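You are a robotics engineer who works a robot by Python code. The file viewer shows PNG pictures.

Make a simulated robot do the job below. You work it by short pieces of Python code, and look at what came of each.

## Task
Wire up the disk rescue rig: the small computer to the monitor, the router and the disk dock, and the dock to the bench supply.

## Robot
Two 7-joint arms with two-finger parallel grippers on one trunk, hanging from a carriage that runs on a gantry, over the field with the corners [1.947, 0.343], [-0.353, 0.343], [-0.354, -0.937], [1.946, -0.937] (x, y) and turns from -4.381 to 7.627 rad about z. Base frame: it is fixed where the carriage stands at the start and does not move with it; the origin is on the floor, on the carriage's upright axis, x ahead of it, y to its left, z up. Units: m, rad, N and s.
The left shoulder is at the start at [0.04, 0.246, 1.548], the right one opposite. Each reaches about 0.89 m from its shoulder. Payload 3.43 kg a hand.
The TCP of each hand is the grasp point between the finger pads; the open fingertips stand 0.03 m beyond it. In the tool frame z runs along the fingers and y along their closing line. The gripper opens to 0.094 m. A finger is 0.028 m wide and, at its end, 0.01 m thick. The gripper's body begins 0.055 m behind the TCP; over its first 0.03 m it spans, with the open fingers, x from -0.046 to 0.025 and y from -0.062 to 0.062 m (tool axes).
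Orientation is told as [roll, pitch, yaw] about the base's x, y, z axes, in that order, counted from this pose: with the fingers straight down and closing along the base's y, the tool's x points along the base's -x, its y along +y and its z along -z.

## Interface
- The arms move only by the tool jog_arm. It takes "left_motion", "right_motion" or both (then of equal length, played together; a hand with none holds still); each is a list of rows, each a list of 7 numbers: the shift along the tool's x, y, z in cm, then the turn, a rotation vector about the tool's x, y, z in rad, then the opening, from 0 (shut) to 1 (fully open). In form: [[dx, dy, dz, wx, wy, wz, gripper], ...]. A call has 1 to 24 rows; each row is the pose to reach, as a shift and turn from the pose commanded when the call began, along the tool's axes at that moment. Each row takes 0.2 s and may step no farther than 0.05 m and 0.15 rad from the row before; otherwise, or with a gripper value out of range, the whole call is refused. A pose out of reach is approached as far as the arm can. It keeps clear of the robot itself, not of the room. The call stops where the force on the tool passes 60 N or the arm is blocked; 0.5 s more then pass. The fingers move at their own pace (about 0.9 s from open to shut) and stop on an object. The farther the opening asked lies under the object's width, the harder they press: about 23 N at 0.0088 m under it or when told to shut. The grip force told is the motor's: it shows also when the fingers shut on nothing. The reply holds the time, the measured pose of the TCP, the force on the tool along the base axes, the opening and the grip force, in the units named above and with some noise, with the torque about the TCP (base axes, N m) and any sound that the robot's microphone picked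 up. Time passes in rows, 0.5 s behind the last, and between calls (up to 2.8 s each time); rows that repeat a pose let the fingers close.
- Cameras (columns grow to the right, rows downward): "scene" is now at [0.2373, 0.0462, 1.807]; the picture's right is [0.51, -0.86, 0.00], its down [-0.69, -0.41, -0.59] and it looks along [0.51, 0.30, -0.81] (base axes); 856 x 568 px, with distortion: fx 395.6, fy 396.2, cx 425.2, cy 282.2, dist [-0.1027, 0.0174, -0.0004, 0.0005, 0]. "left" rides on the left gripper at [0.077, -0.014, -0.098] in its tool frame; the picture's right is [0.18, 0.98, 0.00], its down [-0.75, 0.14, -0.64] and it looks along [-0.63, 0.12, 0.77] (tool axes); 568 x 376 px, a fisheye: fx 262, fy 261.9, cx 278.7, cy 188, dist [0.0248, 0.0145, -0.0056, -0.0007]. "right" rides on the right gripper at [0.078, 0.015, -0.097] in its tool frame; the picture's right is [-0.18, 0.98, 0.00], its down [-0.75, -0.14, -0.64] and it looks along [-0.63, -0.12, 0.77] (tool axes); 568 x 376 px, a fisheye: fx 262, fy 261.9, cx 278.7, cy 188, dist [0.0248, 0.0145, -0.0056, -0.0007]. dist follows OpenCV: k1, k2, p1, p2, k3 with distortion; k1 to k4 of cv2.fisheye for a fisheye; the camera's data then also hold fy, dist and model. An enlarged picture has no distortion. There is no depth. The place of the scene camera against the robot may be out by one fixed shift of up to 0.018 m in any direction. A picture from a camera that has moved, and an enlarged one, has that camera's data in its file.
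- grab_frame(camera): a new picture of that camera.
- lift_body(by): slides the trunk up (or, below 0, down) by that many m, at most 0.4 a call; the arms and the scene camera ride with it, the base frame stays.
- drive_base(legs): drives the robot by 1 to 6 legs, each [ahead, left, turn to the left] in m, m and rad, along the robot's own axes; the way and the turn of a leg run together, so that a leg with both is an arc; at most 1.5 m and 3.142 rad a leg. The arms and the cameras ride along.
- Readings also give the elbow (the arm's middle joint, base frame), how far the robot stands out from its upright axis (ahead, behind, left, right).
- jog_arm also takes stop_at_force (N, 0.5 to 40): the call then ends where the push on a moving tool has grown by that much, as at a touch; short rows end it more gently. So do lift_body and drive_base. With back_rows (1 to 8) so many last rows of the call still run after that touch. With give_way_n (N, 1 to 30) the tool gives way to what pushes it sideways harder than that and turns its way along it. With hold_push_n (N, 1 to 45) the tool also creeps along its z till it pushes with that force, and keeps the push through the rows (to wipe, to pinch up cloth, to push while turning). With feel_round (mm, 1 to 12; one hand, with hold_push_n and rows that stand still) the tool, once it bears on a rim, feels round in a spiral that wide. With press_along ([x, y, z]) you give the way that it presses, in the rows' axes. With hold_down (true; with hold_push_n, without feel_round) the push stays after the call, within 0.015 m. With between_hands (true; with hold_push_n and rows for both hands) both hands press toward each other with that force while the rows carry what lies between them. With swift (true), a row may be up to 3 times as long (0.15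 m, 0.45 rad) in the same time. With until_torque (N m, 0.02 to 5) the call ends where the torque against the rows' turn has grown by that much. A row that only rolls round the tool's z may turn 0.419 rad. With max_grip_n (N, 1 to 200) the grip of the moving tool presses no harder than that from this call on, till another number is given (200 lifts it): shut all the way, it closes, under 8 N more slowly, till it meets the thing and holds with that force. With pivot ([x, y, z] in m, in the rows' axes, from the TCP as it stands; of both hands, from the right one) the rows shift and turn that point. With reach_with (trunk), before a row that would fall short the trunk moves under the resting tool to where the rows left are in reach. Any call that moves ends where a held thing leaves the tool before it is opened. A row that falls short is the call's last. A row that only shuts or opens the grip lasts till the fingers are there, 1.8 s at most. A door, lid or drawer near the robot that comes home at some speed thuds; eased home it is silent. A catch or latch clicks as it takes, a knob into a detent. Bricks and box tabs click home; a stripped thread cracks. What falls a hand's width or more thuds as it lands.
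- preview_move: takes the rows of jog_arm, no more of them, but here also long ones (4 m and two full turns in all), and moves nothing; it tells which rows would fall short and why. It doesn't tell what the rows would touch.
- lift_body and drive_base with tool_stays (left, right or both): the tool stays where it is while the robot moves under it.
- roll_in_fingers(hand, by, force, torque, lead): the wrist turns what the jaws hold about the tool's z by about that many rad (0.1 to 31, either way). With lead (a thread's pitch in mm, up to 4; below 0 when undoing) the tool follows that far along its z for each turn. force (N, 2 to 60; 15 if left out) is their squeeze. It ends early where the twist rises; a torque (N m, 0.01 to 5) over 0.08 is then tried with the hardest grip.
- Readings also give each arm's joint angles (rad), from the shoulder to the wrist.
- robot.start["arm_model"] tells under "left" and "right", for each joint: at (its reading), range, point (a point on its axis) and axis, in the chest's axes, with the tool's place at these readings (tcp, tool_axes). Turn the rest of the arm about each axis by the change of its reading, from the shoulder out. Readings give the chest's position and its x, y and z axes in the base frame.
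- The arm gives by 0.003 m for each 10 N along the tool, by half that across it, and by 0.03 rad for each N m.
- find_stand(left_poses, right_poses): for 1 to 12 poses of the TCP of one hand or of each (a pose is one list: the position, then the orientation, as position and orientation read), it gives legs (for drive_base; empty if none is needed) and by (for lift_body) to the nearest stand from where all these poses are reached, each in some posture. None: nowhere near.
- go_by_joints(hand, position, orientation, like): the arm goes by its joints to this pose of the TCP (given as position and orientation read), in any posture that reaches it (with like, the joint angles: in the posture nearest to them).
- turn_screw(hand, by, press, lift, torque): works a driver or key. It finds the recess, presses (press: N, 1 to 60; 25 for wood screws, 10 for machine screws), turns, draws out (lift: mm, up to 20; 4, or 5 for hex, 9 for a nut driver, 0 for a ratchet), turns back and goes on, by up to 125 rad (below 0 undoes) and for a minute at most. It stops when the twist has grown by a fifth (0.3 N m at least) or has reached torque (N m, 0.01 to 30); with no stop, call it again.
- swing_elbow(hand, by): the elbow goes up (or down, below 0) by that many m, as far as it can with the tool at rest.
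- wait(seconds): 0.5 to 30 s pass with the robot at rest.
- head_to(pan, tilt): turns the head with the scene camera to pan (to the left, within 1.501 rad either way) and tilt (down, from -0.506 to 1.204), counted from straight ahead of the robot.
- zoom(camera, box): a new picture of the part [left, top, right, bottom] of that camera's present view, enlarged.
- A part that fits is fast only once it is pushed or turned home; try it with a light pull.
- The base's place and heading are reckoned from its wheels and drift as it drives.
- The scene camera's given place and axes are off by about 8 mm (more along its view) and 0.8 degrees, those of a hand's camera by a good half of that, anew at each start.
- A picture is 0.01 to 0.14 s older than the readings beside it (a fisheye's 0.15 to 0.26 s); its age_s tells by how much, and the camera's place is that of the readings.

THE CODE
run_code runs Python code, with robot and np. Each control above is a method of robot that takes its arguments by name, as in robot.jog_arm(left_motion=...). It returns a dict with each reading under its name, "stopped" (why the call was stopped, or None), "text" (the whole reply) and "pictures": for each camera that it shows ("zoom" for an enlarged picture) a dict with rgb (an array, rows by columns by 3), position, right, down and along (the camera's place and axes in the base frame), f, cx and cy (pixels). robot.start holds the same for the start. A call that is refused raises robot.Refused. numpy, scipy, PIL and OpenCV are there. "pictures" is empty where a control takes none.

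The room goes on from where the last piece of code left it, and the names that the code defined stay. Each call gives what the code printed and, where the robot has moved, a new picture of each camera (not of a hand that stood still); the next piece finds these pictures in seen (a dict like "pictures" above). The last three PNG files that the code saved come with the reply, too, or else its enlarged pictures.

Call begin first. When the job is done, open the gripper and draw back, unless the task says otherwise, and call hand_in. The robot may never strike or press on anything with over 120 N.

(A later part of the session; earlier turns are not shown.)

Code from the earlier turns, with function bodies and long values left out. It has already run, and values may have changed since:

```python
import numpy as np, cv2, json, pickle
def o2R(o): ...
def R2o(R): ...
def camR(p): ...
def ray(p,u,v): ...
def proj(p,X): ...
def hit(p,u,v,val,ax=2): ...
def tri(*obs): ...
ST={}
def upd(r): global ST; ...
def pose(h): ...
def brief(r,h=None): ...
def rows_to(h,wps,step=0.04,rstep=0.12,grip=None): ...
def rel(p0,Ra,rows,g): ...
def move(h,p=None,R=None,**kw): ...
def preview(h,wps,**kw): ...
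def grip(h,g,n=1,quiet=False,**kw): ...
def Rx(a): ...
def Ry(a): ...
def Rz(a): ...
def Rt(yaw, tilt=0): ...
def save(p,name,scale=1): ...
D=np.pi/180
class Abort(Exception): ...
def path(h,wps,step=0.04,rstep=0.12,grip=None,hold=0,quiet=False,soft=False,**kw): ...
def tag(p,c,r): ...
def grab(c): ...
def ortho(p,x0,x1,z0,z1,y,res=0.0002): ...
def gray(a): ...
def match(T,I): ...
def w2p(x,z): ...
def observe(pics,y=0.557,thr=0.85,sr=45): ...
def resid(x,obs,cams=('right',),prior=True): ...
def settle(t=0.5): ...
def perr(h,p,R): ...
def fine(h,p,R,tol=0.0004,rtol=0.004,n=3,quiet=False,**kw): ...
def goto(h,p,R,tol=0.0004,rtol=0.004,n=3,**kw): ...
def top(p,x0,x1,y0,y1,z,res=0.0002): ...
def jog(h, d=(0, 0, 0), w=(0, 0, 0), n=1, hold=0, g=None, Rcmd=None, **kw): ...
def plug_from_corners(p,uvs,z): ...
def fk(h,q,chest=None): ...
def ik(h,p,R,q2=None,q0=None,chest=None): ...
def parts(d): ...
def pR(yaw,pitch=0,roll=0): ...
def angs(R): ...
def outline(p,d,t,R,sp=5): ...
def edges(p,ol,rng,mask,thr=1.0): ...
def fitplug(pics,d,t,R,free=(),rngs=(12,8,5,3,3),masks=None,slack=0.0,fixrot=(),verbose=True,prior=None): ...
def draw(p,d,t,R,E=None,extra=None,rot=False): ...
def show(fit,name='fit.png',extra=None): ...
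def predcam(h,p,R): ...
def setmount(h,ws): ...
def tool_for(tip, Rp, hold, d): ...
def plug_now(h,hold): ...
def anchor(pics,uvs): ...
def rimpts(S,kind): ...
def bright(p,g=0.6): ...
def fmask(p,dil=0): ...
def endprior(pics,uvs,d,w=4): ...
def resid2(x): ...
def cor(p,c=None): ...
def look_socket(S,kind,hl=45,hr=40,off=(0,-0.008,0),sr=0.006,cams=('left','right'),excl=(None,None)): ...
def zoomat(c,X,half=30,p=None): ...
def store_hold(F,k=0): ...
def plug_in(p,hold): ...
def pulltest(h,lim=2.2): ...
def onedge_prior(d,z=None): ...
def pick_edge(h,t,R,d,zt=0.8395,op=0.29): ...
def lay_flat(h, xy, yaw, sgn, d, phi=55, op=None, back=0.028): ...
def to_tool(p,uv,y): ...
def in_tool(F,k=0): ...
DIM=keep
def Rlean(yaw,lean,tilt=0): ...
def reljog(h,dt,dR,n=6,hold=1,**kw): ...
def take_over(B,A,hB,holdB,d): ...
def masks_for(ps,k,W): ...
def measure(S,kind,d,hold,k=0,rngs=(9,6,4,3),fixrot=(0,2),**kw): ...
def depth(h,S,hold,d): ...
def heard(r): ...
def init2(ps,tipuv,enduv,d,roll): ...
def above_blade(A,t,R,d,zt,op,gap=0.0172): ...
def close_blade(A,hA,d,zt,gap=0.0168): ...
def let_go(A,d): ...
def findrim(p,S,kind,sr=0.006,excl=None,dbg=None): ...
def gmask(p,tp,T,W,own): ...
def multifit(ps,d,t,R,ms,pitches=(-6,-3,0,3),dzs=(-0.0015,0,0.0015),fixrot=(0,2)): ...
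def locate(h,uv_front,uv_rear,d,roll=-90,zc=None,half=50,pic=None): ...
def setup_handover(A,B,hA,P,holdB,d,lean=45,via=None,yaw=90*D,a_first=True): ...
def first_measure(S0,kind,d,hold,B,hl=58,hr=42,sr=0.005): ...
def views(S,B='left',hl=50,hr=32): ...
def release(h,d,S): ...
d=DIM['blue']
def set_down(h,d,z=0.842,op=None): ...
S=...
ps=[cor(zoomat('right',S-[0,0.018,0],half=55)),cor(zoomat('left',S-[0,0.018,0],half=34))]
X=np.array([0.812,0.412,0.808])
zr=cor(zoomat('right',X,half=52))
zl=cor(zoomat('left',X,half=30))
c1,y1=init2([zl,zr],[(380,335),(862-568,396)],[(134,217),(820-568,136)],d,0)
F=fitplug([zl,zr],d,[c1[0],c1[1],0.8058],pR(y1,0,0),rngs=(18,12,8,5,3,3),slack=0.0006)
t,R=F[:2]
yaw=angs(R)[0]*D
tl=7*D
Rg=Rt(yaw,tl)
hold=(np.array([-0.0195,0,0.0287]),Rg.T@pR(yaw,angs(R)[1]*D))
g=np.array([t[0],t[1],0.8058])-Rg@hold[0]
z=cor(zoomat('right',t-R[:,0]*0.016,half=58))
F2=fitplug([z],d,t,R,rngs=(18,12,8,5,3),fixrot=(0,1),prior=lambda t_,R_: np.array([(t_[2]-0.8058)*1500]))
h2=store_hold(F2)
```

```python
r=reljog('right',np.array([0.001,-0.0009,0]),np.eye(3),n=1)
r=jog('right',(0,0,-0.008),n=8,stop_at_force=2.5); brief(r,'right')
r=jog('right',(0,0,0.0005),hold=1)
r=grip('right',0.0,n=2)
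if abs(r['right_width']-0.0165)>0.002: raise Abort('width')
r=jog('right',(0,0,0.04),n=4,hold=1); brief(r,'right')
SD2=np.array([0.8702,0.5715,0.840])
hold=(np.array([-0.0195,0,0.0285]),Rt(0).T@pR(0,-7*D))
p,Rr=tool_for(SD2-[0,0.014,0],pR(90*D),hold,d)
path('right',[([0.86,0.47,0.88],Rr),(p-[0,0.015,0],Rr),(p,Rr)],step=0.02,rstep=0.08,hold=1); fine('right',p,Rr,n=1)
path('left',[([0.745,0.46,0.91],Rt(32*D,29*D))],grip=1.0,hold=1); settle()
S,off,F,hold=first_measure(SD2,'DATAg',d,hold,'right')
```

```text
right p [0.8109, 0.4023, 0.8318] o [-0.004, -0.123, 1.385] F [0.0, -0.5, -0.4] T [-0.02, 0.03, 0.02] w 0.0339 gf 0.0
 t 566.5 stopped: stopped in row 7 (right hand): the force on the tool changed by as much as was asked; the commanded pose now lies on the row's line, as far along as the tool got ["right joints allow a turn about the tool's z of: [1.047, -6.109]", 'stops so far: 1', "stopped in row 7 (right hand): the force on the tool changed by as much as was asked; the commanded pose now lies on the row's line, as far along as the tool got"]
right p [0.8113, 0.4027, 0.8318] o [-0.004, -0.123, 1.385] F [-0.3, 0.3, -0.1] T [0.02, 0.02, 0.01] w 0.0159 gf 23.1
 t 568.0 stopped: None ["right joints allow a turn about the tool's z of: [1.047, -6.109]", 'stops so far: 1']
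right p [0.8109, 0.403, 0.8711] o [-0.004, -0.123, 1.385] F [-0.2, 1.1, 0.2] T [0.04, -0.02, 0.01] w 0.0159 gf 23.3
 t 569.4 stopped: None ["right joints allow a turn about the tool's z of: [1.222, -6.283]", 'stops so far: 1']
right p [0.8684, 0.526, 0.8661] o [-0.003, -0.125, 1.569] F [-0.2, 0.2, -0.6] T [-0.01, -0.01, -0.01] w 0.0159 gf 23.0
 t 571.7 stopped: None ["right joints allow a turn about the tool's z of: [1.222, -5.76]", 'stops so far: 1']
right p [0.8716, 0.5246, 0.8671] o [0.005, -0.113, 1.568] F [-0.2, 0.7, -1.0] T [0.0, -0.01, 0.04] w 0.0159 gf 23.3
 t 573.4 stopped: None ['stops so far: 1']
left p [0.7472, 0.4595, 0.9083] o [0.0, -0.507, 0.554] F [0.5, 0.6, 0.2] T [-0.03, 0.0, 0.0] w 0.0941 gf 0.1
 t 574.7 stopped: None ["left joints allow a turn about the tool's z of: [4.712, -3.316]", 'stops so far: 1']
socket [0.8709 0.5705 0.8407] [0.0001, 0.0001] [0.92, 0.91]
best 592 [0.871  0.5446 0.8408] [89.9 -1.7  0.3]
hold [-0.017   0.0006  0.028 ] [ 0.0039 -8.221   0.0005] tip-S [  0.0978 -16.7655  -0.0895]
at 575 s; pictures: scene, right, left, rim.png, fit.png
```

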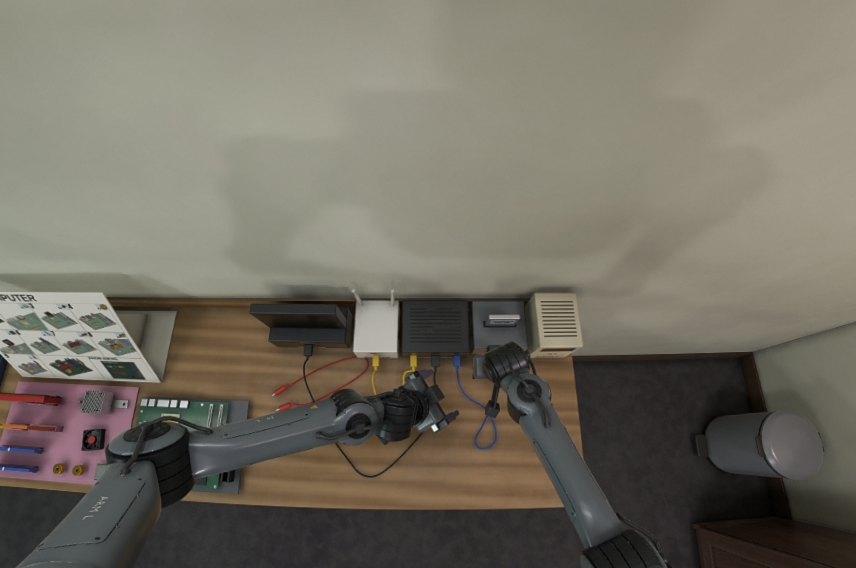

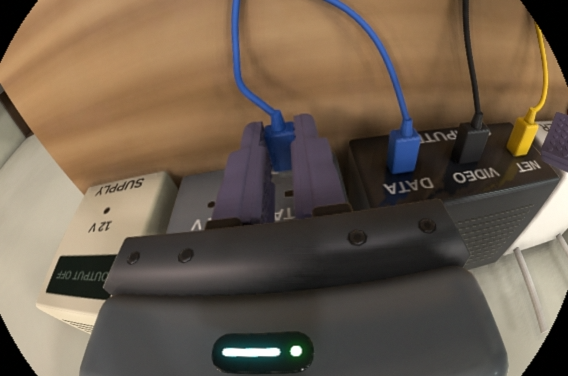

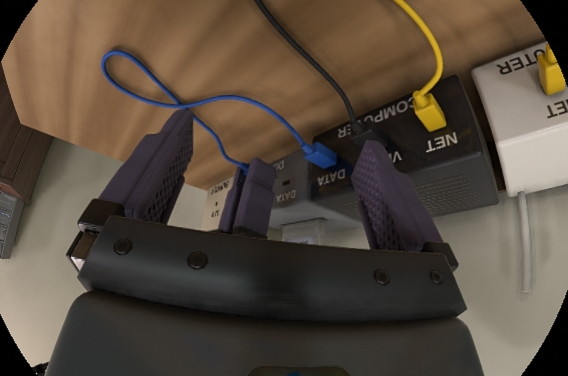

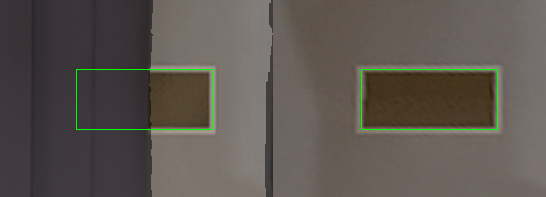

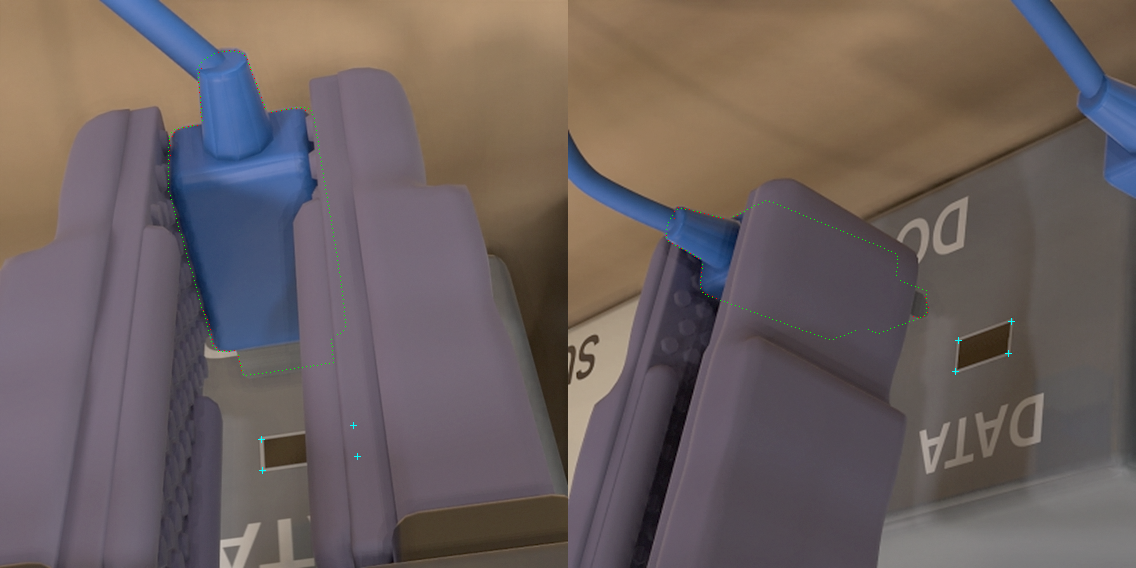

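```python
r=jog('right',(0.0,0.008,-0.0006),w=(0.022,0,0),n=4,hold=1); settle()
S,off,F=measure(S,'DATAg',d,hold,sr=0.003,hl=58,hr=38,off=(0,-0.022,0),rngs=(6,5,4,3),fixrot=(0,1,2),cams=('right','left'))
```

```text
socket [0.8713 0.5716 0.8404] [0.0004, 0.0004] [0.87, 0.87]
tip-S (held model) [-0.21 -6.79 -0.79] angles [89.9 -0.3  0.2]
fit t [0.8711 0.5554 0.8397] yaw/pitch/roll [90.  -0.3  0.2] n [64, 45] med|e| 0.54 {} 
tip-S (refit) [-0.25 -6.93 -0.67]
at 577 s; pictures: scene, right, rim.png, meas.png
```

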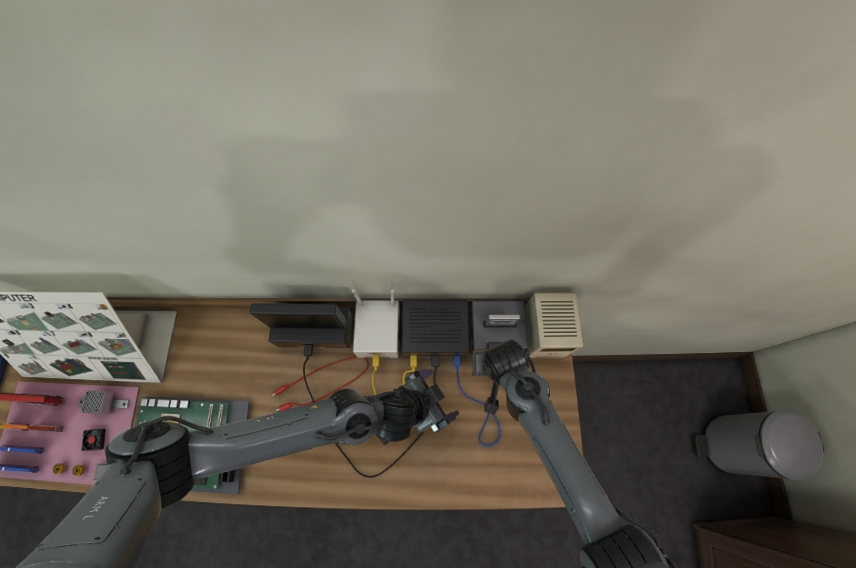

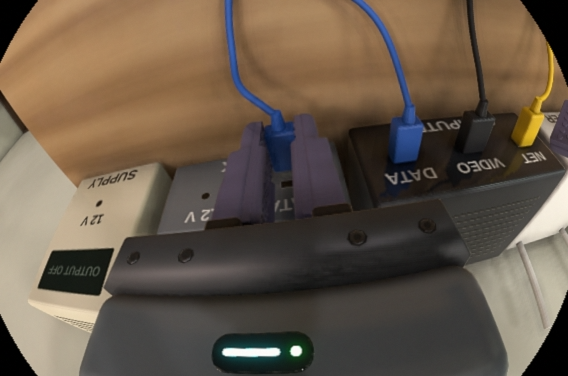

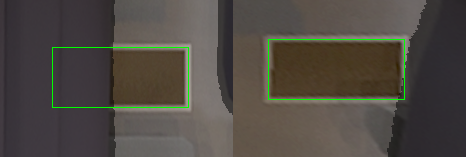

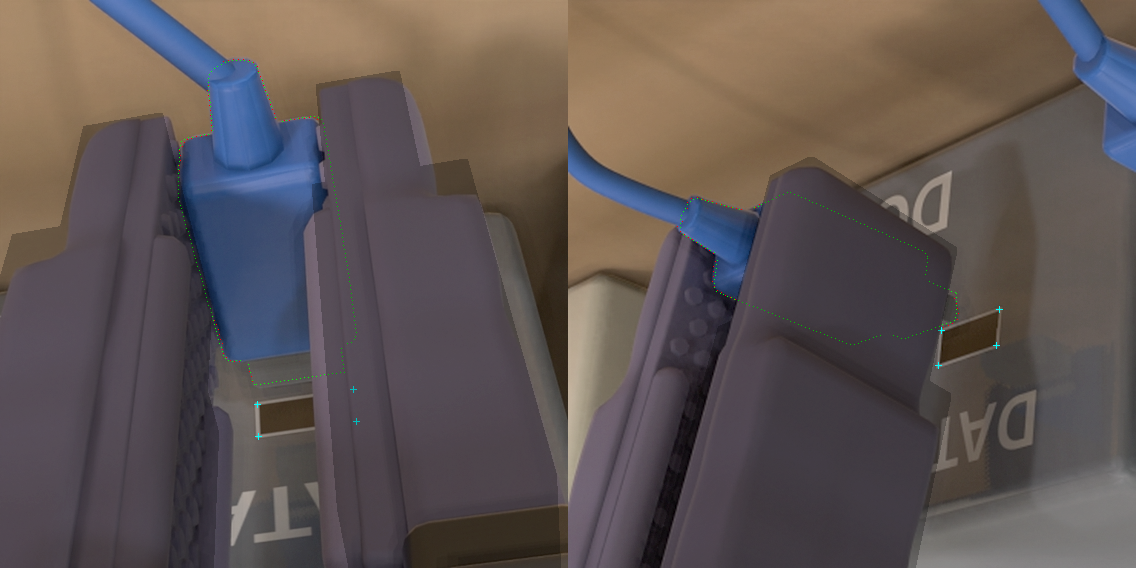

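```python
r=jog('right',(0.0001,0.002,0.0005),n=2,hold=1)
r=jog('right',(0,0.020,0.0),n=24,stop_at_force=7); brief(r,'right'); o=depth('right',S,hold,d)
if o[1]+d['bl']>3:
    r=jog('right',(0,0.017,0),n=21,stop_at_force=21); brief(r,'right'); depth('right',S,hold,d)
if heard(r): release('right',d,S)
else: views(S,'right')
```

```text
right p [0.8717, 0.5462, 0.8658] o [0.006, -0.138, 1.569] F [0.4, -1.2, 0.3] T [-0.02, 0.0, 0.01] w 0.0159 gf 22.9
 t 581.4 stopped: stopped in row 17 (right hand): the force on the tool changed by as much as was asked; the commanded pose now lies on the row's line, as far along as the tool got ["right joints allow a turn about the tool's z of: [1.222, -5.76]", 'stops so far: 1', "stopped in row 17 (right hand): the force on the tool changed by as much as was asked; the commanded pose now lies on the row's line, as far along as the tool got"]
front face - S [-0.3 -4.7  0.1] tip depth 4.5
right p [0.8723, 0.5516, 0.8657] o [0.002, -0.118, 1.568] F [0.7, -19.7, 9.9] T [-0.27, -0.04, -0.06] w 0.0159 gf 23.2
 t 585.7 stopped: None ["right joints allow a turn about the tool's z of: [1.222, -5.76]", 'heard: snap', 'stops so far: 1']
front face - S [ 0.4  0.2 -0.4] tip depth 9.4
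  pull [0.8722, 0.5523, 0.8649] [-0.6, -3.4, -0.9] []
  pull [0.8729, 0.5531, 0.8651] [-2.6, 1.2, -4.1] []
  pull [0.8729, 0.5531, 0.865] [-1.2, 2.0, -5.0] []
right p [0.873, 0.5531, 0.8651] o [0.008, -0.134, 1.57] F [-2.0, -1.0, -3.4] T [-0.13, 0.04, 0.07] w 0.0159 gf 23.1
 t 590.4 stopped: None ["right joints allow a turn about the tool's z of: [1.222, -5.76]", 'stops so far: 1']
right p [0.8723, 0.5529, 0.8659] o [0.008, -0.134, 1.57] F [0.4, -0.6, 0.1] T [0.02, 0.0, 0.0] w 0.0261 gf 0.0
 t 591.6 stopped: None ["right joints allow a turn about the tool's z of: [1.222, -5.76]", 'stops so far: 1']
right p [0.8723, 0.5408, 0.9103] o [0.008, -0.134, 1.57] F [0.4, 0.4, 0.0] T [0.03, 0.02, -0.01] w 0.0261 gf 0.0
 t 593.3 stopped: None ["right joints allow a turn about the tool's z of: [1.396, -5.76]", 'stops so far: 1']
at 594 s; pictures: scene, right, b.png
```

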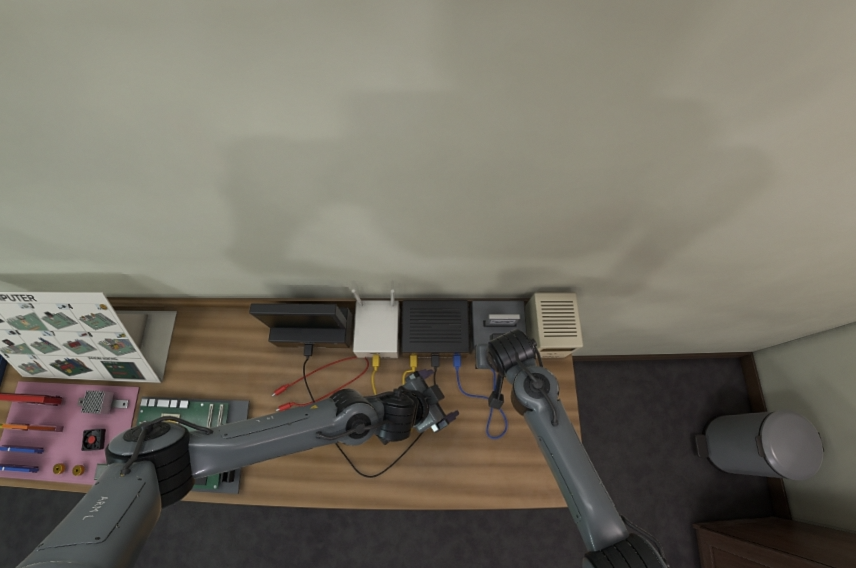

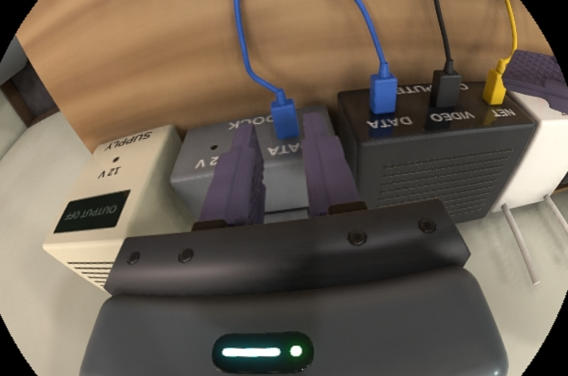

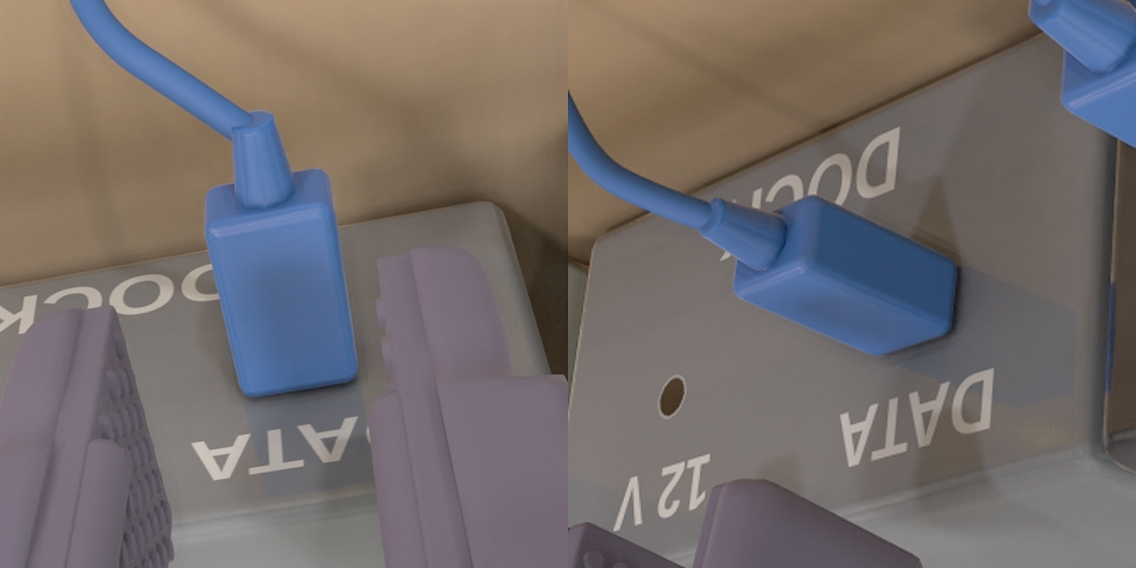

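```python
V1a=cor(zoomat('left',[0.932,0.571,0.84],half=22))
path('left',[([0.68,0.43,0.96],Rt(60*D,15*D)),([0.50,0.42,0.93],Rt(130*D,10*D))])
path('right',[([0.90,0.50,0.94],None),([0.975,0.47,0.91],Rt(90*D,18*D))],grip=1.0); settle()
V1b=cor(zoomat('right',[0.932,0.571,0.84],half=30)); V2b=cor(zoomat('right',[1.02,0.561,0.84],half=30))
save(np.hstack([bright(V1a),bright(V1b),bright(V2b)]),'v.png')
Rc=np.array([0.385,0.452,0.806])
za1=cor(zoomat('left',Rc,half=45))
preview('left',[([0.42,0.44,0.91],Rt(170*D,5*D)),([0.375,0.445,0.895],Rt(203*D,0))])
path('left',[([0.42,0.44,0.91],Rt(170*D,5*D)),([0.375,0.445,0.895],Rt(203*D,0))]); settle()
za2=cor(zoomat('left',Rc,half=68)); save(np.hstack([bright(za1,0.8),bright(za2,0.8)]),'b.png')
print(ST['left_joint angles'],ST['left_elbow'])
```

```text
left p [0.4991, 0.4188, 0.9297] o [-0.001, -0.173, 2.27] F [-0.4, -0.5, 0.7] T [0.0, 0.03, 0.0] w 0.0941 gf 0.0
 t 597.6 stopped: None ["left joints allow a turn about the tool's z of: [6.283, -2.967]", 'stops so far: 1']
right p [0.9752, 0.4712, 0.9105] o [-0.005, -0.314, 1.572] F [-0.1, -0.3, -0.4] T [-0.01, 0.01, 0.01] w 0.0938 gf 0.0
 t 599.1 stopped: None ["right joints allow a turn about the tool's z of: [1.047, -5.411]", 'stops so far: 1']
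every row is in reach
left p [0.3756, 0.4471, 0.8943] o [0.004, 0.0, -2.738] F [0.6, 0.1, -0.8] T [-0.01, 0.01, 0.0] w 0.0941 gf 0.1
 t 602.2 stopped: None ["left joints allow a turn about the tool's z of: [6.283, -1.745]", 'stops so far: 1']
[-0.283, 0.089, 0.269, 1.557, -0.543, -1.267, 2.251] [0.4329, 0.1236, 1.209]
at 603 s; pictures: scene, right, left, v.png, b.png
```

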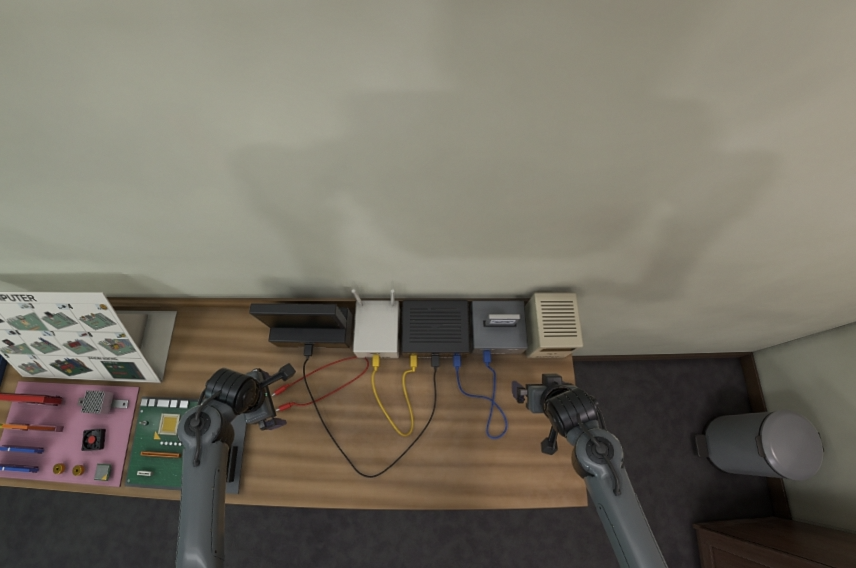

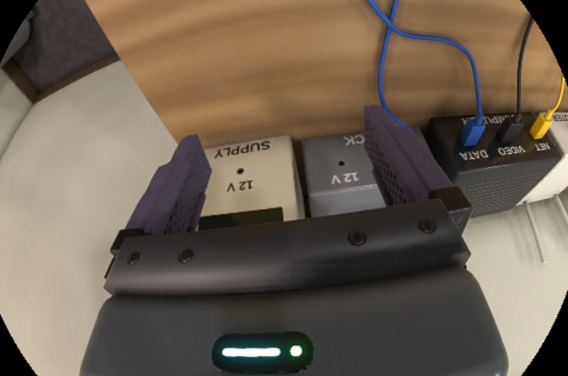

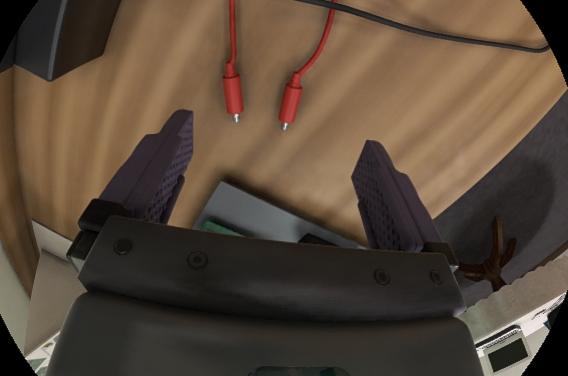

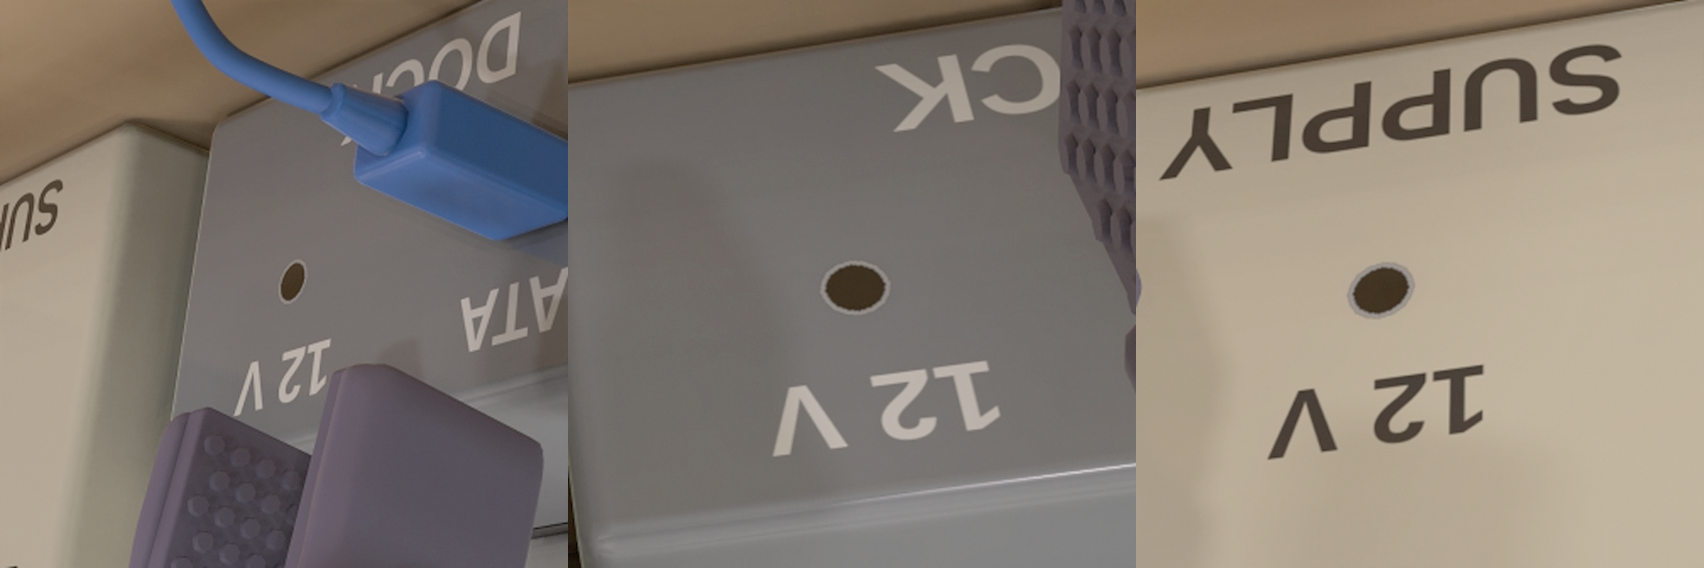

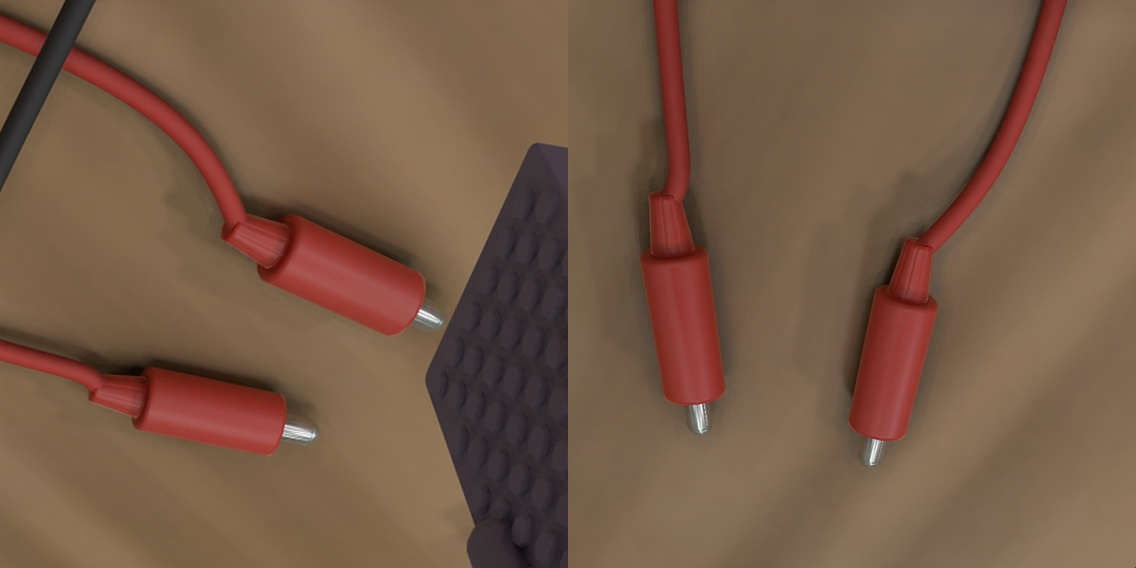

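```python
SV1,e=tri((V1a,292.5,281),(V1b,855-568,287.5)); print(SV1,e)
SV2=hit(V2b,1381-1136,290,SV1[1]-0.010,1); print(SV2)
print(hit(V1b,822-568,289,SV1[1],1)-hit(V1b,889-568,286,SV1[1],1), hit(V1b,826-568,289,SV1[1],1)-hit(V1b,885-568,286,SV1[1],1))
dr=dict(round=True,L=29,W=13,T=13,r=1.2,bw=5.5,bt=5.5,bl=9.5,ch=2.5,cw=1.5,rl=10,r0=4.2,r1=2.7)
free=('L','W','bl','rl','r0','r1','bw')
c1,y1=init2([za1,za2],[(316,435),(700-568,432)],[(96,389),(665-568,196)],dr,0); a1=np.array([np.cos(y1),np.sin(y1),0])
Fr1=fitplug([za1,za2],dr,np.array([c1[0],c1[1],0.8065])-a1*0.0095,pR(y1),rngs=(14,10,8,5,3,3),slack=0.0005,free=free,fixrot=(0,)); show(Fr1,'f1.png')
c2,y2=init2([za1,za2],[(442,325),(871-568,464)],[(234,227),(918-568,241)],dr,0); a2=np.array([np.cos(y2),np.sin(y2),0])
Fr2=fitplug([za1,za2],dr,np.array([c2[0],c2[1],0.8065])-a2*0.0095,pR(y2),rngs=(14,10,8,5,3,3),slack=0.0005,free=free,fixrot=(0,)); show(Fr2,'f2.png')
```

```text
[0.9305 0.5718 0.8397] [0.0004, 0.0004]
[1.0255 0.5618 0.8386]
[ 0.0074  0.     -0.0009] [ 0.0065  0.     -0.0008]
[0.3465 0.466  0.8063] [0.0001, 0.0001] [0.3844 0.4925 0.8064] [0.0, 0.0]
fit t [0.3535 0.4708 0.8061] yaw/pitch/roll [-144.5    0.8   -0. ] n [101, 109] med|e| 0.03 {'L': np.float64(28.57), 'W': np.float64(12.67), 'bl': np.float64(8.13), 'rl': np.float64(9.64), 'r0': np.float64(3.99), 'r1': np.float64(2.71), 'bw': np.float64(1.59)} [[-0.1, -0.1, 0.0], [0.1, 0.1, -0.0]]
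[0.3608 0.4313 0.8076] [0.0002, 0.0002] [0.403  0.449  0.8057] [0.0004, 0.0004]
fit t [0.3679 0.4347 0.806 ] yaw/pitch/roll [-157.8    0.9    0. ] n [105, 103] med|e| 0.03 {'L': np.float64(28.46), 'W': np.float64(12.77), 'bl': np.float64(33.91), 'rl': np.float64(9.69), 'r0': np.float64(4.06), 'r1': np.float64(2.75), 'bw': np.float64(1.33)} [[-0.1, -0.1, 0.0], [0.1, 0.1, -0.0]]
at 603 s; pictures: f1.png, f2.png
```

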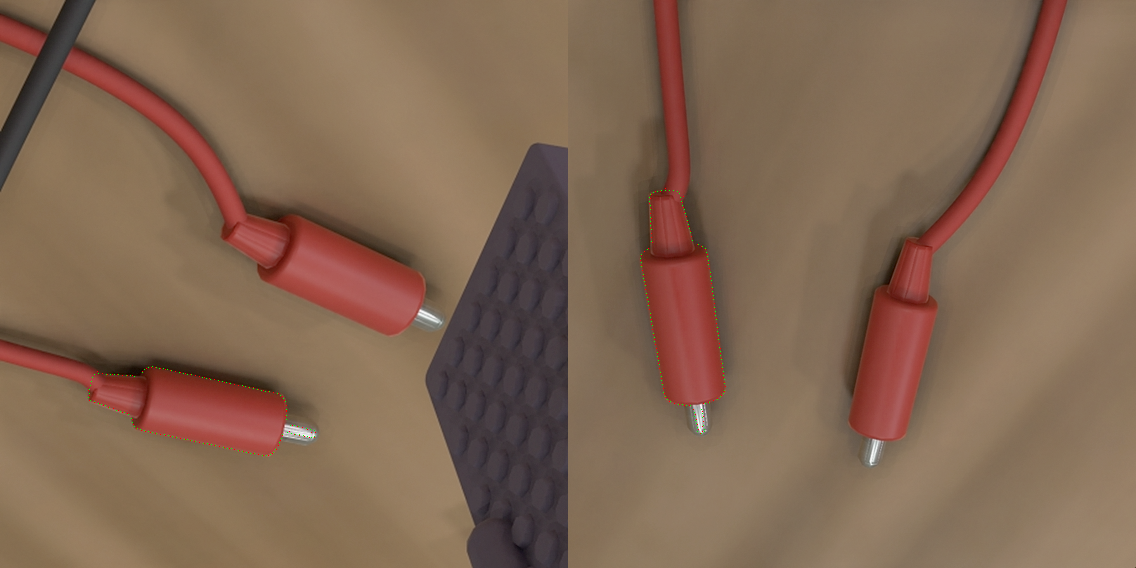

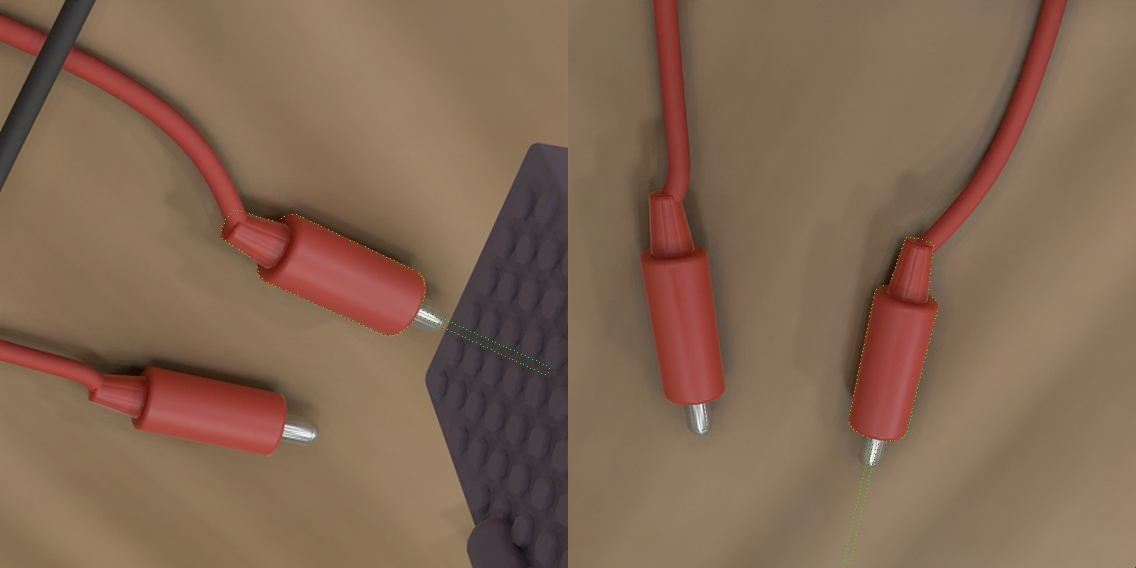

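```python
DIM['red']=dict(round=True,L=28.5,W=12.7,T=12.7,r=1.2,bw=5.4,bt=5.4,bl=9.2,ch=2.5,cw=1.5,rl=9.7,r0=4.0,r1=2.7); d=DIM['red']
_edges=edges
def edges(p,ol,rng,mask,thr=1.0): return _edges(p,[o for o in ol if o[0]!=1],rng,mask,thr)
t,R=Fr1[:2]; yaw=angs(R)[0]*D; c=t-R[:,0]*0.015
goto('left',[c[0],c[1],0.862],Rt(yaw),grip=0.27,n=1,hold=2)
goto('left',[c[0],c[1],0.836],Rt(yaw),n=1,step=0.008)
r=jog('left',(0,0,-0.009),n=9,stop_at_force=2.5); brief(r,'left')
r=jog('left',(0,0,0.0007),hold=1)
r=grip('left',0.0,n=2)
if abs(r['left_width']-0.012)>0.002: raise Abort('width')
r=jog('left',(0,0,0.04),n=4,hold=1)
r=path('left',[([0.31,0.44,0.93],Rt(200*D)),([0.28,0.41,1.02],Rt(175*D))],step=0.012,stop_at_force=3)
z=robot.zoom(camera='scene',box=[250,340,400,440])
```

```text
left p [0.3657, 0.4784, 0.8611] o [-0.008, -0.002, -2.52] F [-0.9, 0.8, 0.2] T [0.0, 0.01, 0.0] w 0.0257 gf 0.1
 t 605.6 stopped: None ['stops so far: 1']
left p [0.3649, 0.4788, 0.8366] o [0.007, -0.001, -2.52] F [-0.1, -0.3, -0.3] T [-0.02, 0.01, 0.01] w 0.0257 gf 0.0
 t 608.4 stopped: None ['stops so far: 1']
left p [0.3644, 0.4782, 0.8311] o [0.007, -0.001, -2.52] F [-0.9, 0.5, 0.9] T [-0.01, -0.05, 0.0] w 0.0257 gf 0.2
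 t 610.5 stopped: stopped in row 8 (left hand): the force on the tool changed by as much as was asked; the commanded pose now lies on the row's line, as far along as the tool got ["left joints allow a turn about the tool's z of: [6.283, -1.745]", 'stops so far: 1', "stopped in row 8 (left hand): the force on the tool changed by as much as was asked; the commanded pose now lies on the row's line, as far along as the tool got"]
left p [0.3643, 0.4783, 0.8311] o [0.007, -0.001, -2.52] F [-0.3, -0.1, -0.3] T [0.0, 0.02, -0.01] w 0.012 gf 23.2
 t 612.1 stopped: None ["left joints allow a turn about the tool's z of: [6.283, -1.745]", 'stops so far: 1']
left p [0.349, 0.4652, 0.8885] o [-0.001, -0.001, -2.61] F [-0.1, 1.0, -0.9] T [0.0, 0.01, -0.01] w 0.012 gf 23.2
 t 616.5 stopped: stopped in row 4 (left hand): the force on the tool changed by as much as was asked; the commanded pose now lies on the row's line, as far along as the tool got ["left joints allow a turn about the tool's z of: [6.283, -0.349]", 'stops so far: 1', "stopped in row 4 (left hand): the force on the tool changed by as much as was asked; the commanded pose now lies on the row's line, as far along as the tool got"]
Traceback (most recent call last):
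  File "code113", line 13, in <module>
    r=path('left',[([0.31,0.44,0.93],Rt(200*D)),([0.28,0.41,1.02],Rt(175*D))],step=0.012,stop_at_force=3)
Abort: short/stopped
at 617 s; pictures: scene, left
```

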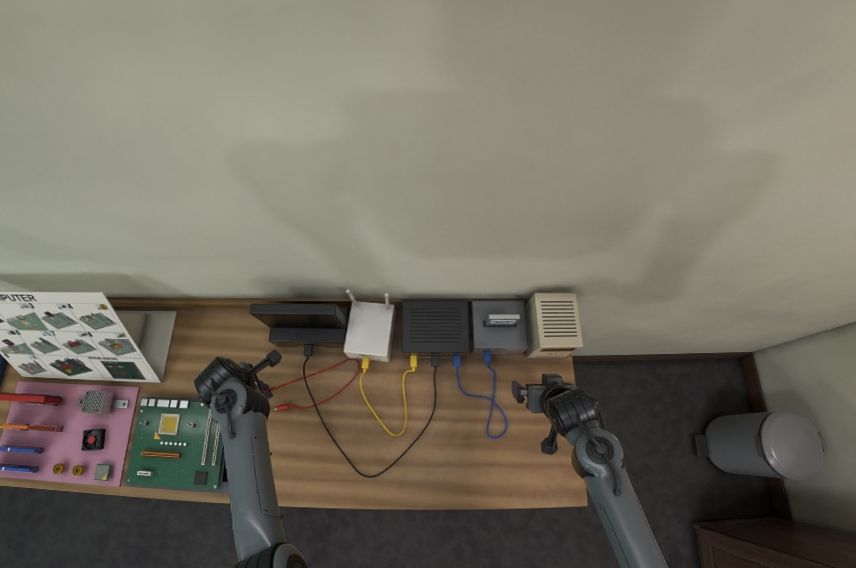

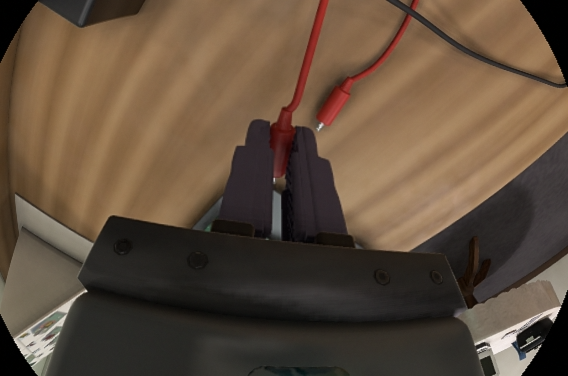

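```python
z0=robot.zoom(camera='scene',box=[320,300,425,400])['pictures']['zoom']; save(bright(z0,0.8),'s0.png')
r=jog('left',(0.012,0.009,-0.005),n=3,hold=1); brief(r,'left')
path('right',[([0.85,0.43,0.95],Rt(110*D,20*D)),([0.63,0.44,0.93],Rt(120*D,25*D))]); settle()
z1=cor(zoomat('right',[0.56,0.55,0.81],half=55)); save(bright(z1,0.8),'s1.png')
```

```text
left p [0.3618, 0.4777, 0.8809] o [0.005, -0.005, -2.621] F [-0.2, 0.6, -0.1] T [-0.05, -0.01, 0.01] w 0.012 gf 23.0
 t 617.8 stopped: None ["left joints allow a turn about the tool's z of: [6.283, -0.175]", 'stops so far: 1']
right p [0.628, 0.4396, 0.9296] o [-0.003, -0.433, 2.097] F [0.4, -0.5, 0.0] T [0.03, -0.01, 0.0] w 0.0938 gf 0.0
 t 620.3 stopped: None ["right joints allow a turn about the tool's z of: [0.698, -5.76]", 'stops so far: 1']
at 621 s; pictures: scene, right, left, s0.png, s1.png
```

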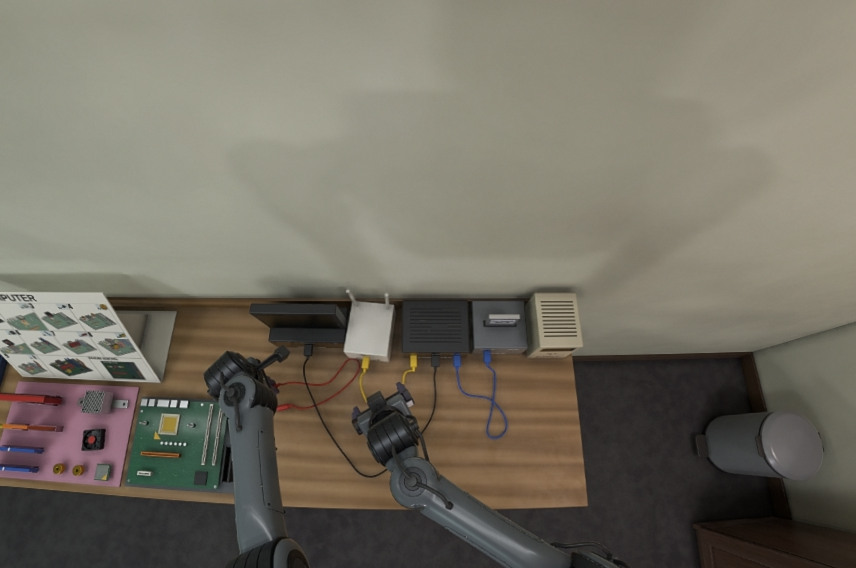

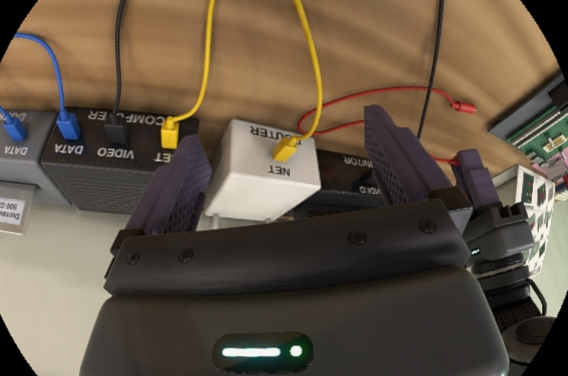

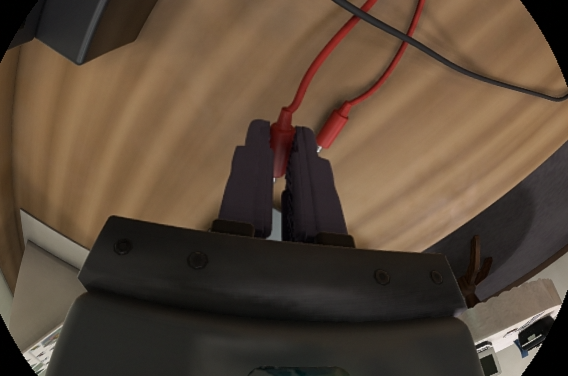

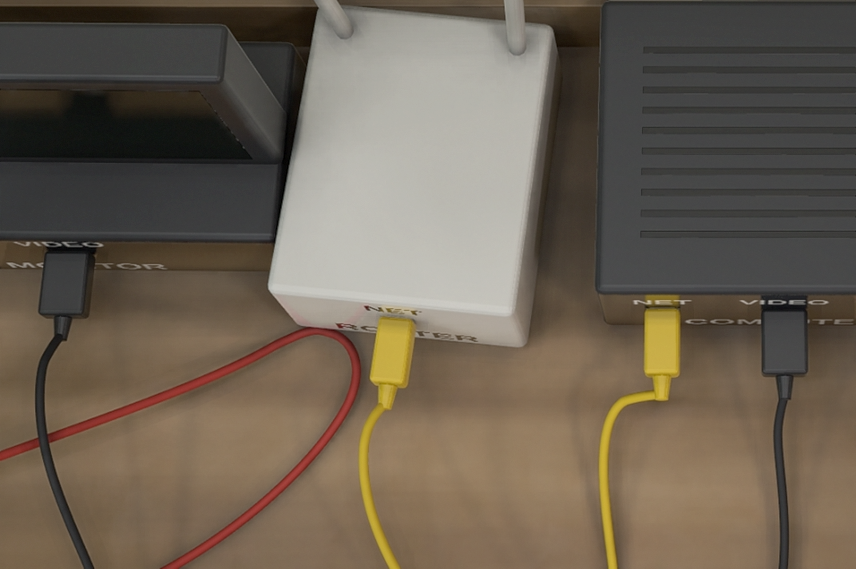

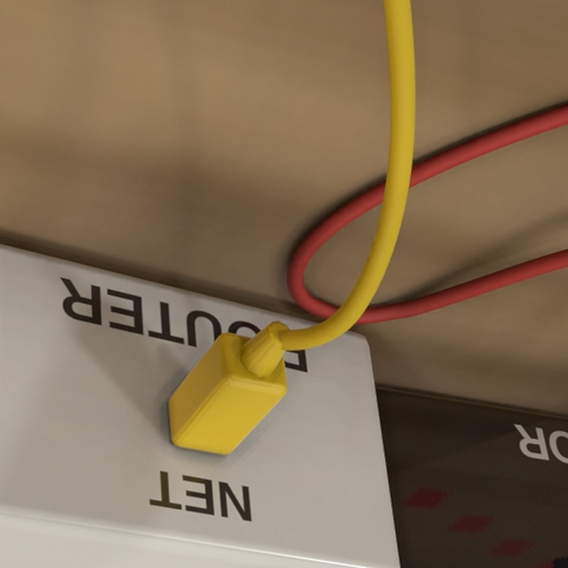

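```python
X=hit(z1,335,318,0.802); print(X)
z2=cor(zoomat('right',X,half=22))
path('right',[([0.56,0.45,0.90],Rt(95*D,35*D))]); settle()
z3=cor(zoomat('right',X,half=26)); z4=cor(zoomat('right',[0.585,0.55,0.835],half=75))
save(np.hstack([bright(z2,0.7),bright(z3,0.7),bright(z4,0.8)]),'b.png')
```

```text
[0.5381 0.5615 0.802 ]
right p [0.5587, 0.4505, 0.8998] o [0.0, -0.611, 1.656] F [0.4, -1.0, 0.1] T [-0.01, 0.01, 0.01] w 0.0938 gf 0.1
 t 623.5 stopped: None ["right joints allow a turn about the tool's z of: [0.0, -1.222]", 'stops so far: 1']
at 624 s; pictures: scene, right, b.png
```

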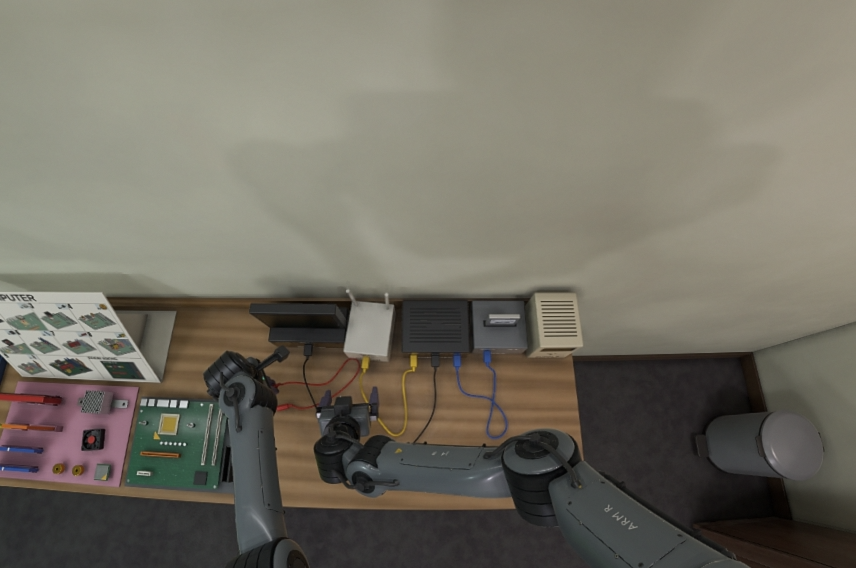

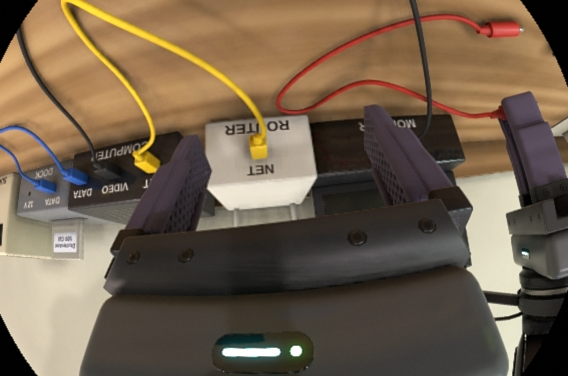

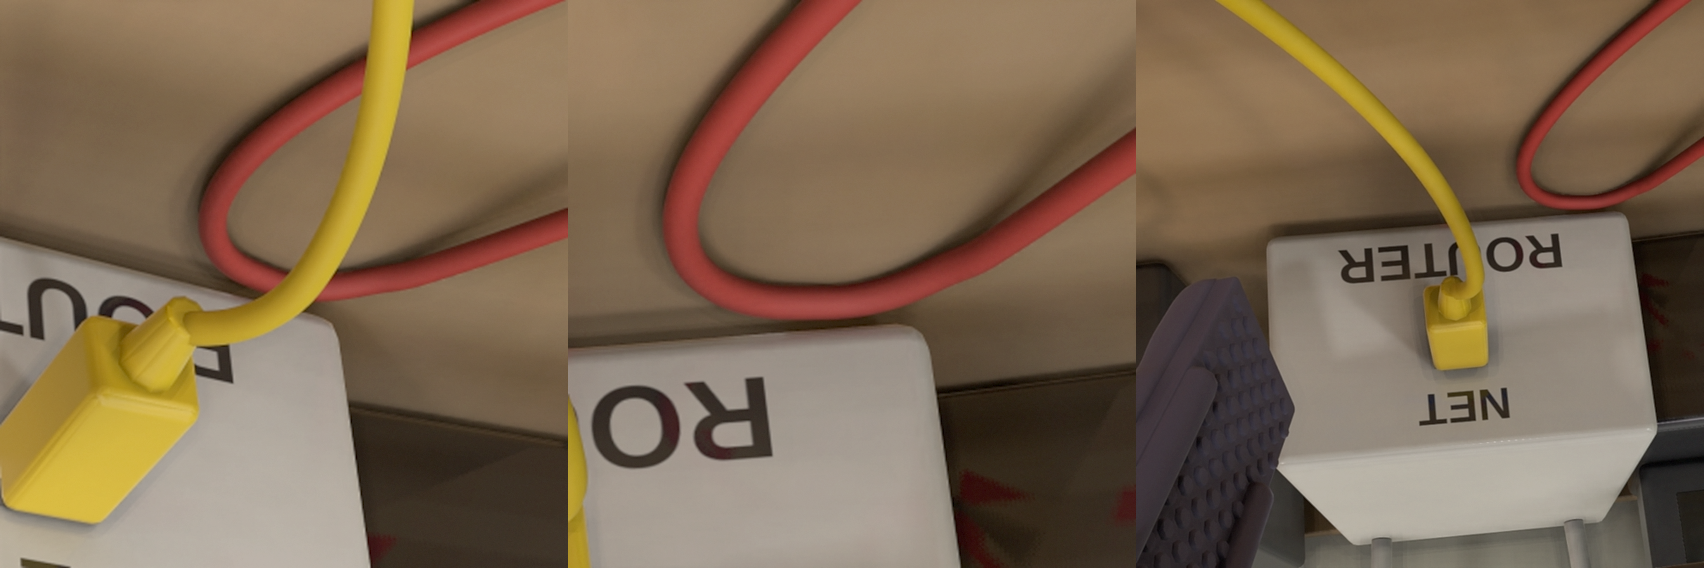

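```python
for nm,a_,b_ in [('top left',(1655-1136,428),(400,568)),]:
    pass
zs=z0
for nm,uv in [('top FL',(270,288)),('top FR',(514,313)),('top BR',(553,28)),('top BL',(318,10))]:
    print(nm,hit(zs,*uv,0.879))
print('computer top FL',hit(zs,597,292,0.873))
print('FL top',hit(z4,1652-1136,428,0.882),'FR top',hit(z4,1283-1136,462,0.879),'FL bot',hit(z4,1620-1136,213,0.804),'FR bot',hit(z4,1272-1136,240,0.802))
path('right',[([0.64,0.43,0.94],Rt(120*D,20*D)),([0.78,0.43,0.95],Rt(130*D,15*D))],grip=0.0)
r=upd(robot.drive_base(legs=[[0.0,0.11,0]],tool_stays='left')); brief(r); print(ST['chest position'],ST['robot x, y, heading'],ST['left_joint angles'],ST['right_joint angles'])
```

```text
top FL [0.5285 0.5549 0.879 ]
top FR [0.6293 0.5451 0.879 ]
top BR [0.6412 0.6677 0.879 ]
top BL [0.5396 0.6754 0.879 ]
computer top FL [0.6627 0.5551 0.873 ]
FL top [0.5344 0.5301 0.882 ] FR top [0.6214 0.5312 0.879 ] FL bot [0.5301 0.5677 0.804 ] FR bot [0.632  0.5609 0.802 ]
right p [0.7807, 0.4282, 0.9479] o [0.006, -0.265, 2.265] F [-0.4, 0.0, -0.9] T [0.03, -0.04, 0.03] w 0.0 gf 17.6
 t 626.2 stopped: None ["right joints allow a turn about the tool's z of: [3.84, -5.236]", 'stops so far: 1']
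left p [0.3621, 0.4762, 0.8812] o [0.005, -0.005, -2.62] F [-0.4, 0.0, -0.2] T [0.02, -0.04, 0.0] w 0.012 gf 23.2
right p [0.7275, 0.4289, 0.9475] o [0.006, -0.264, 2.265] F [0.9, 0.0, -0.5] T [-0.02, 0.03, 0.03] w 0.0 gf 17.7
 t 628.1 stopped: None ['stops so far: 1', 'cut short: leg 1']
[0.6641, 0.1473, 1.5434] [0.6619, 0.147, 1.574] [-0.129, -0.211, 0.286, 1.457, 0.522, -1.236, 1.276] [0.463, 0.595, -1.464, 1.778, -0.583, -0.946, 1.354]
at 628 s; pictures: scene, right
```

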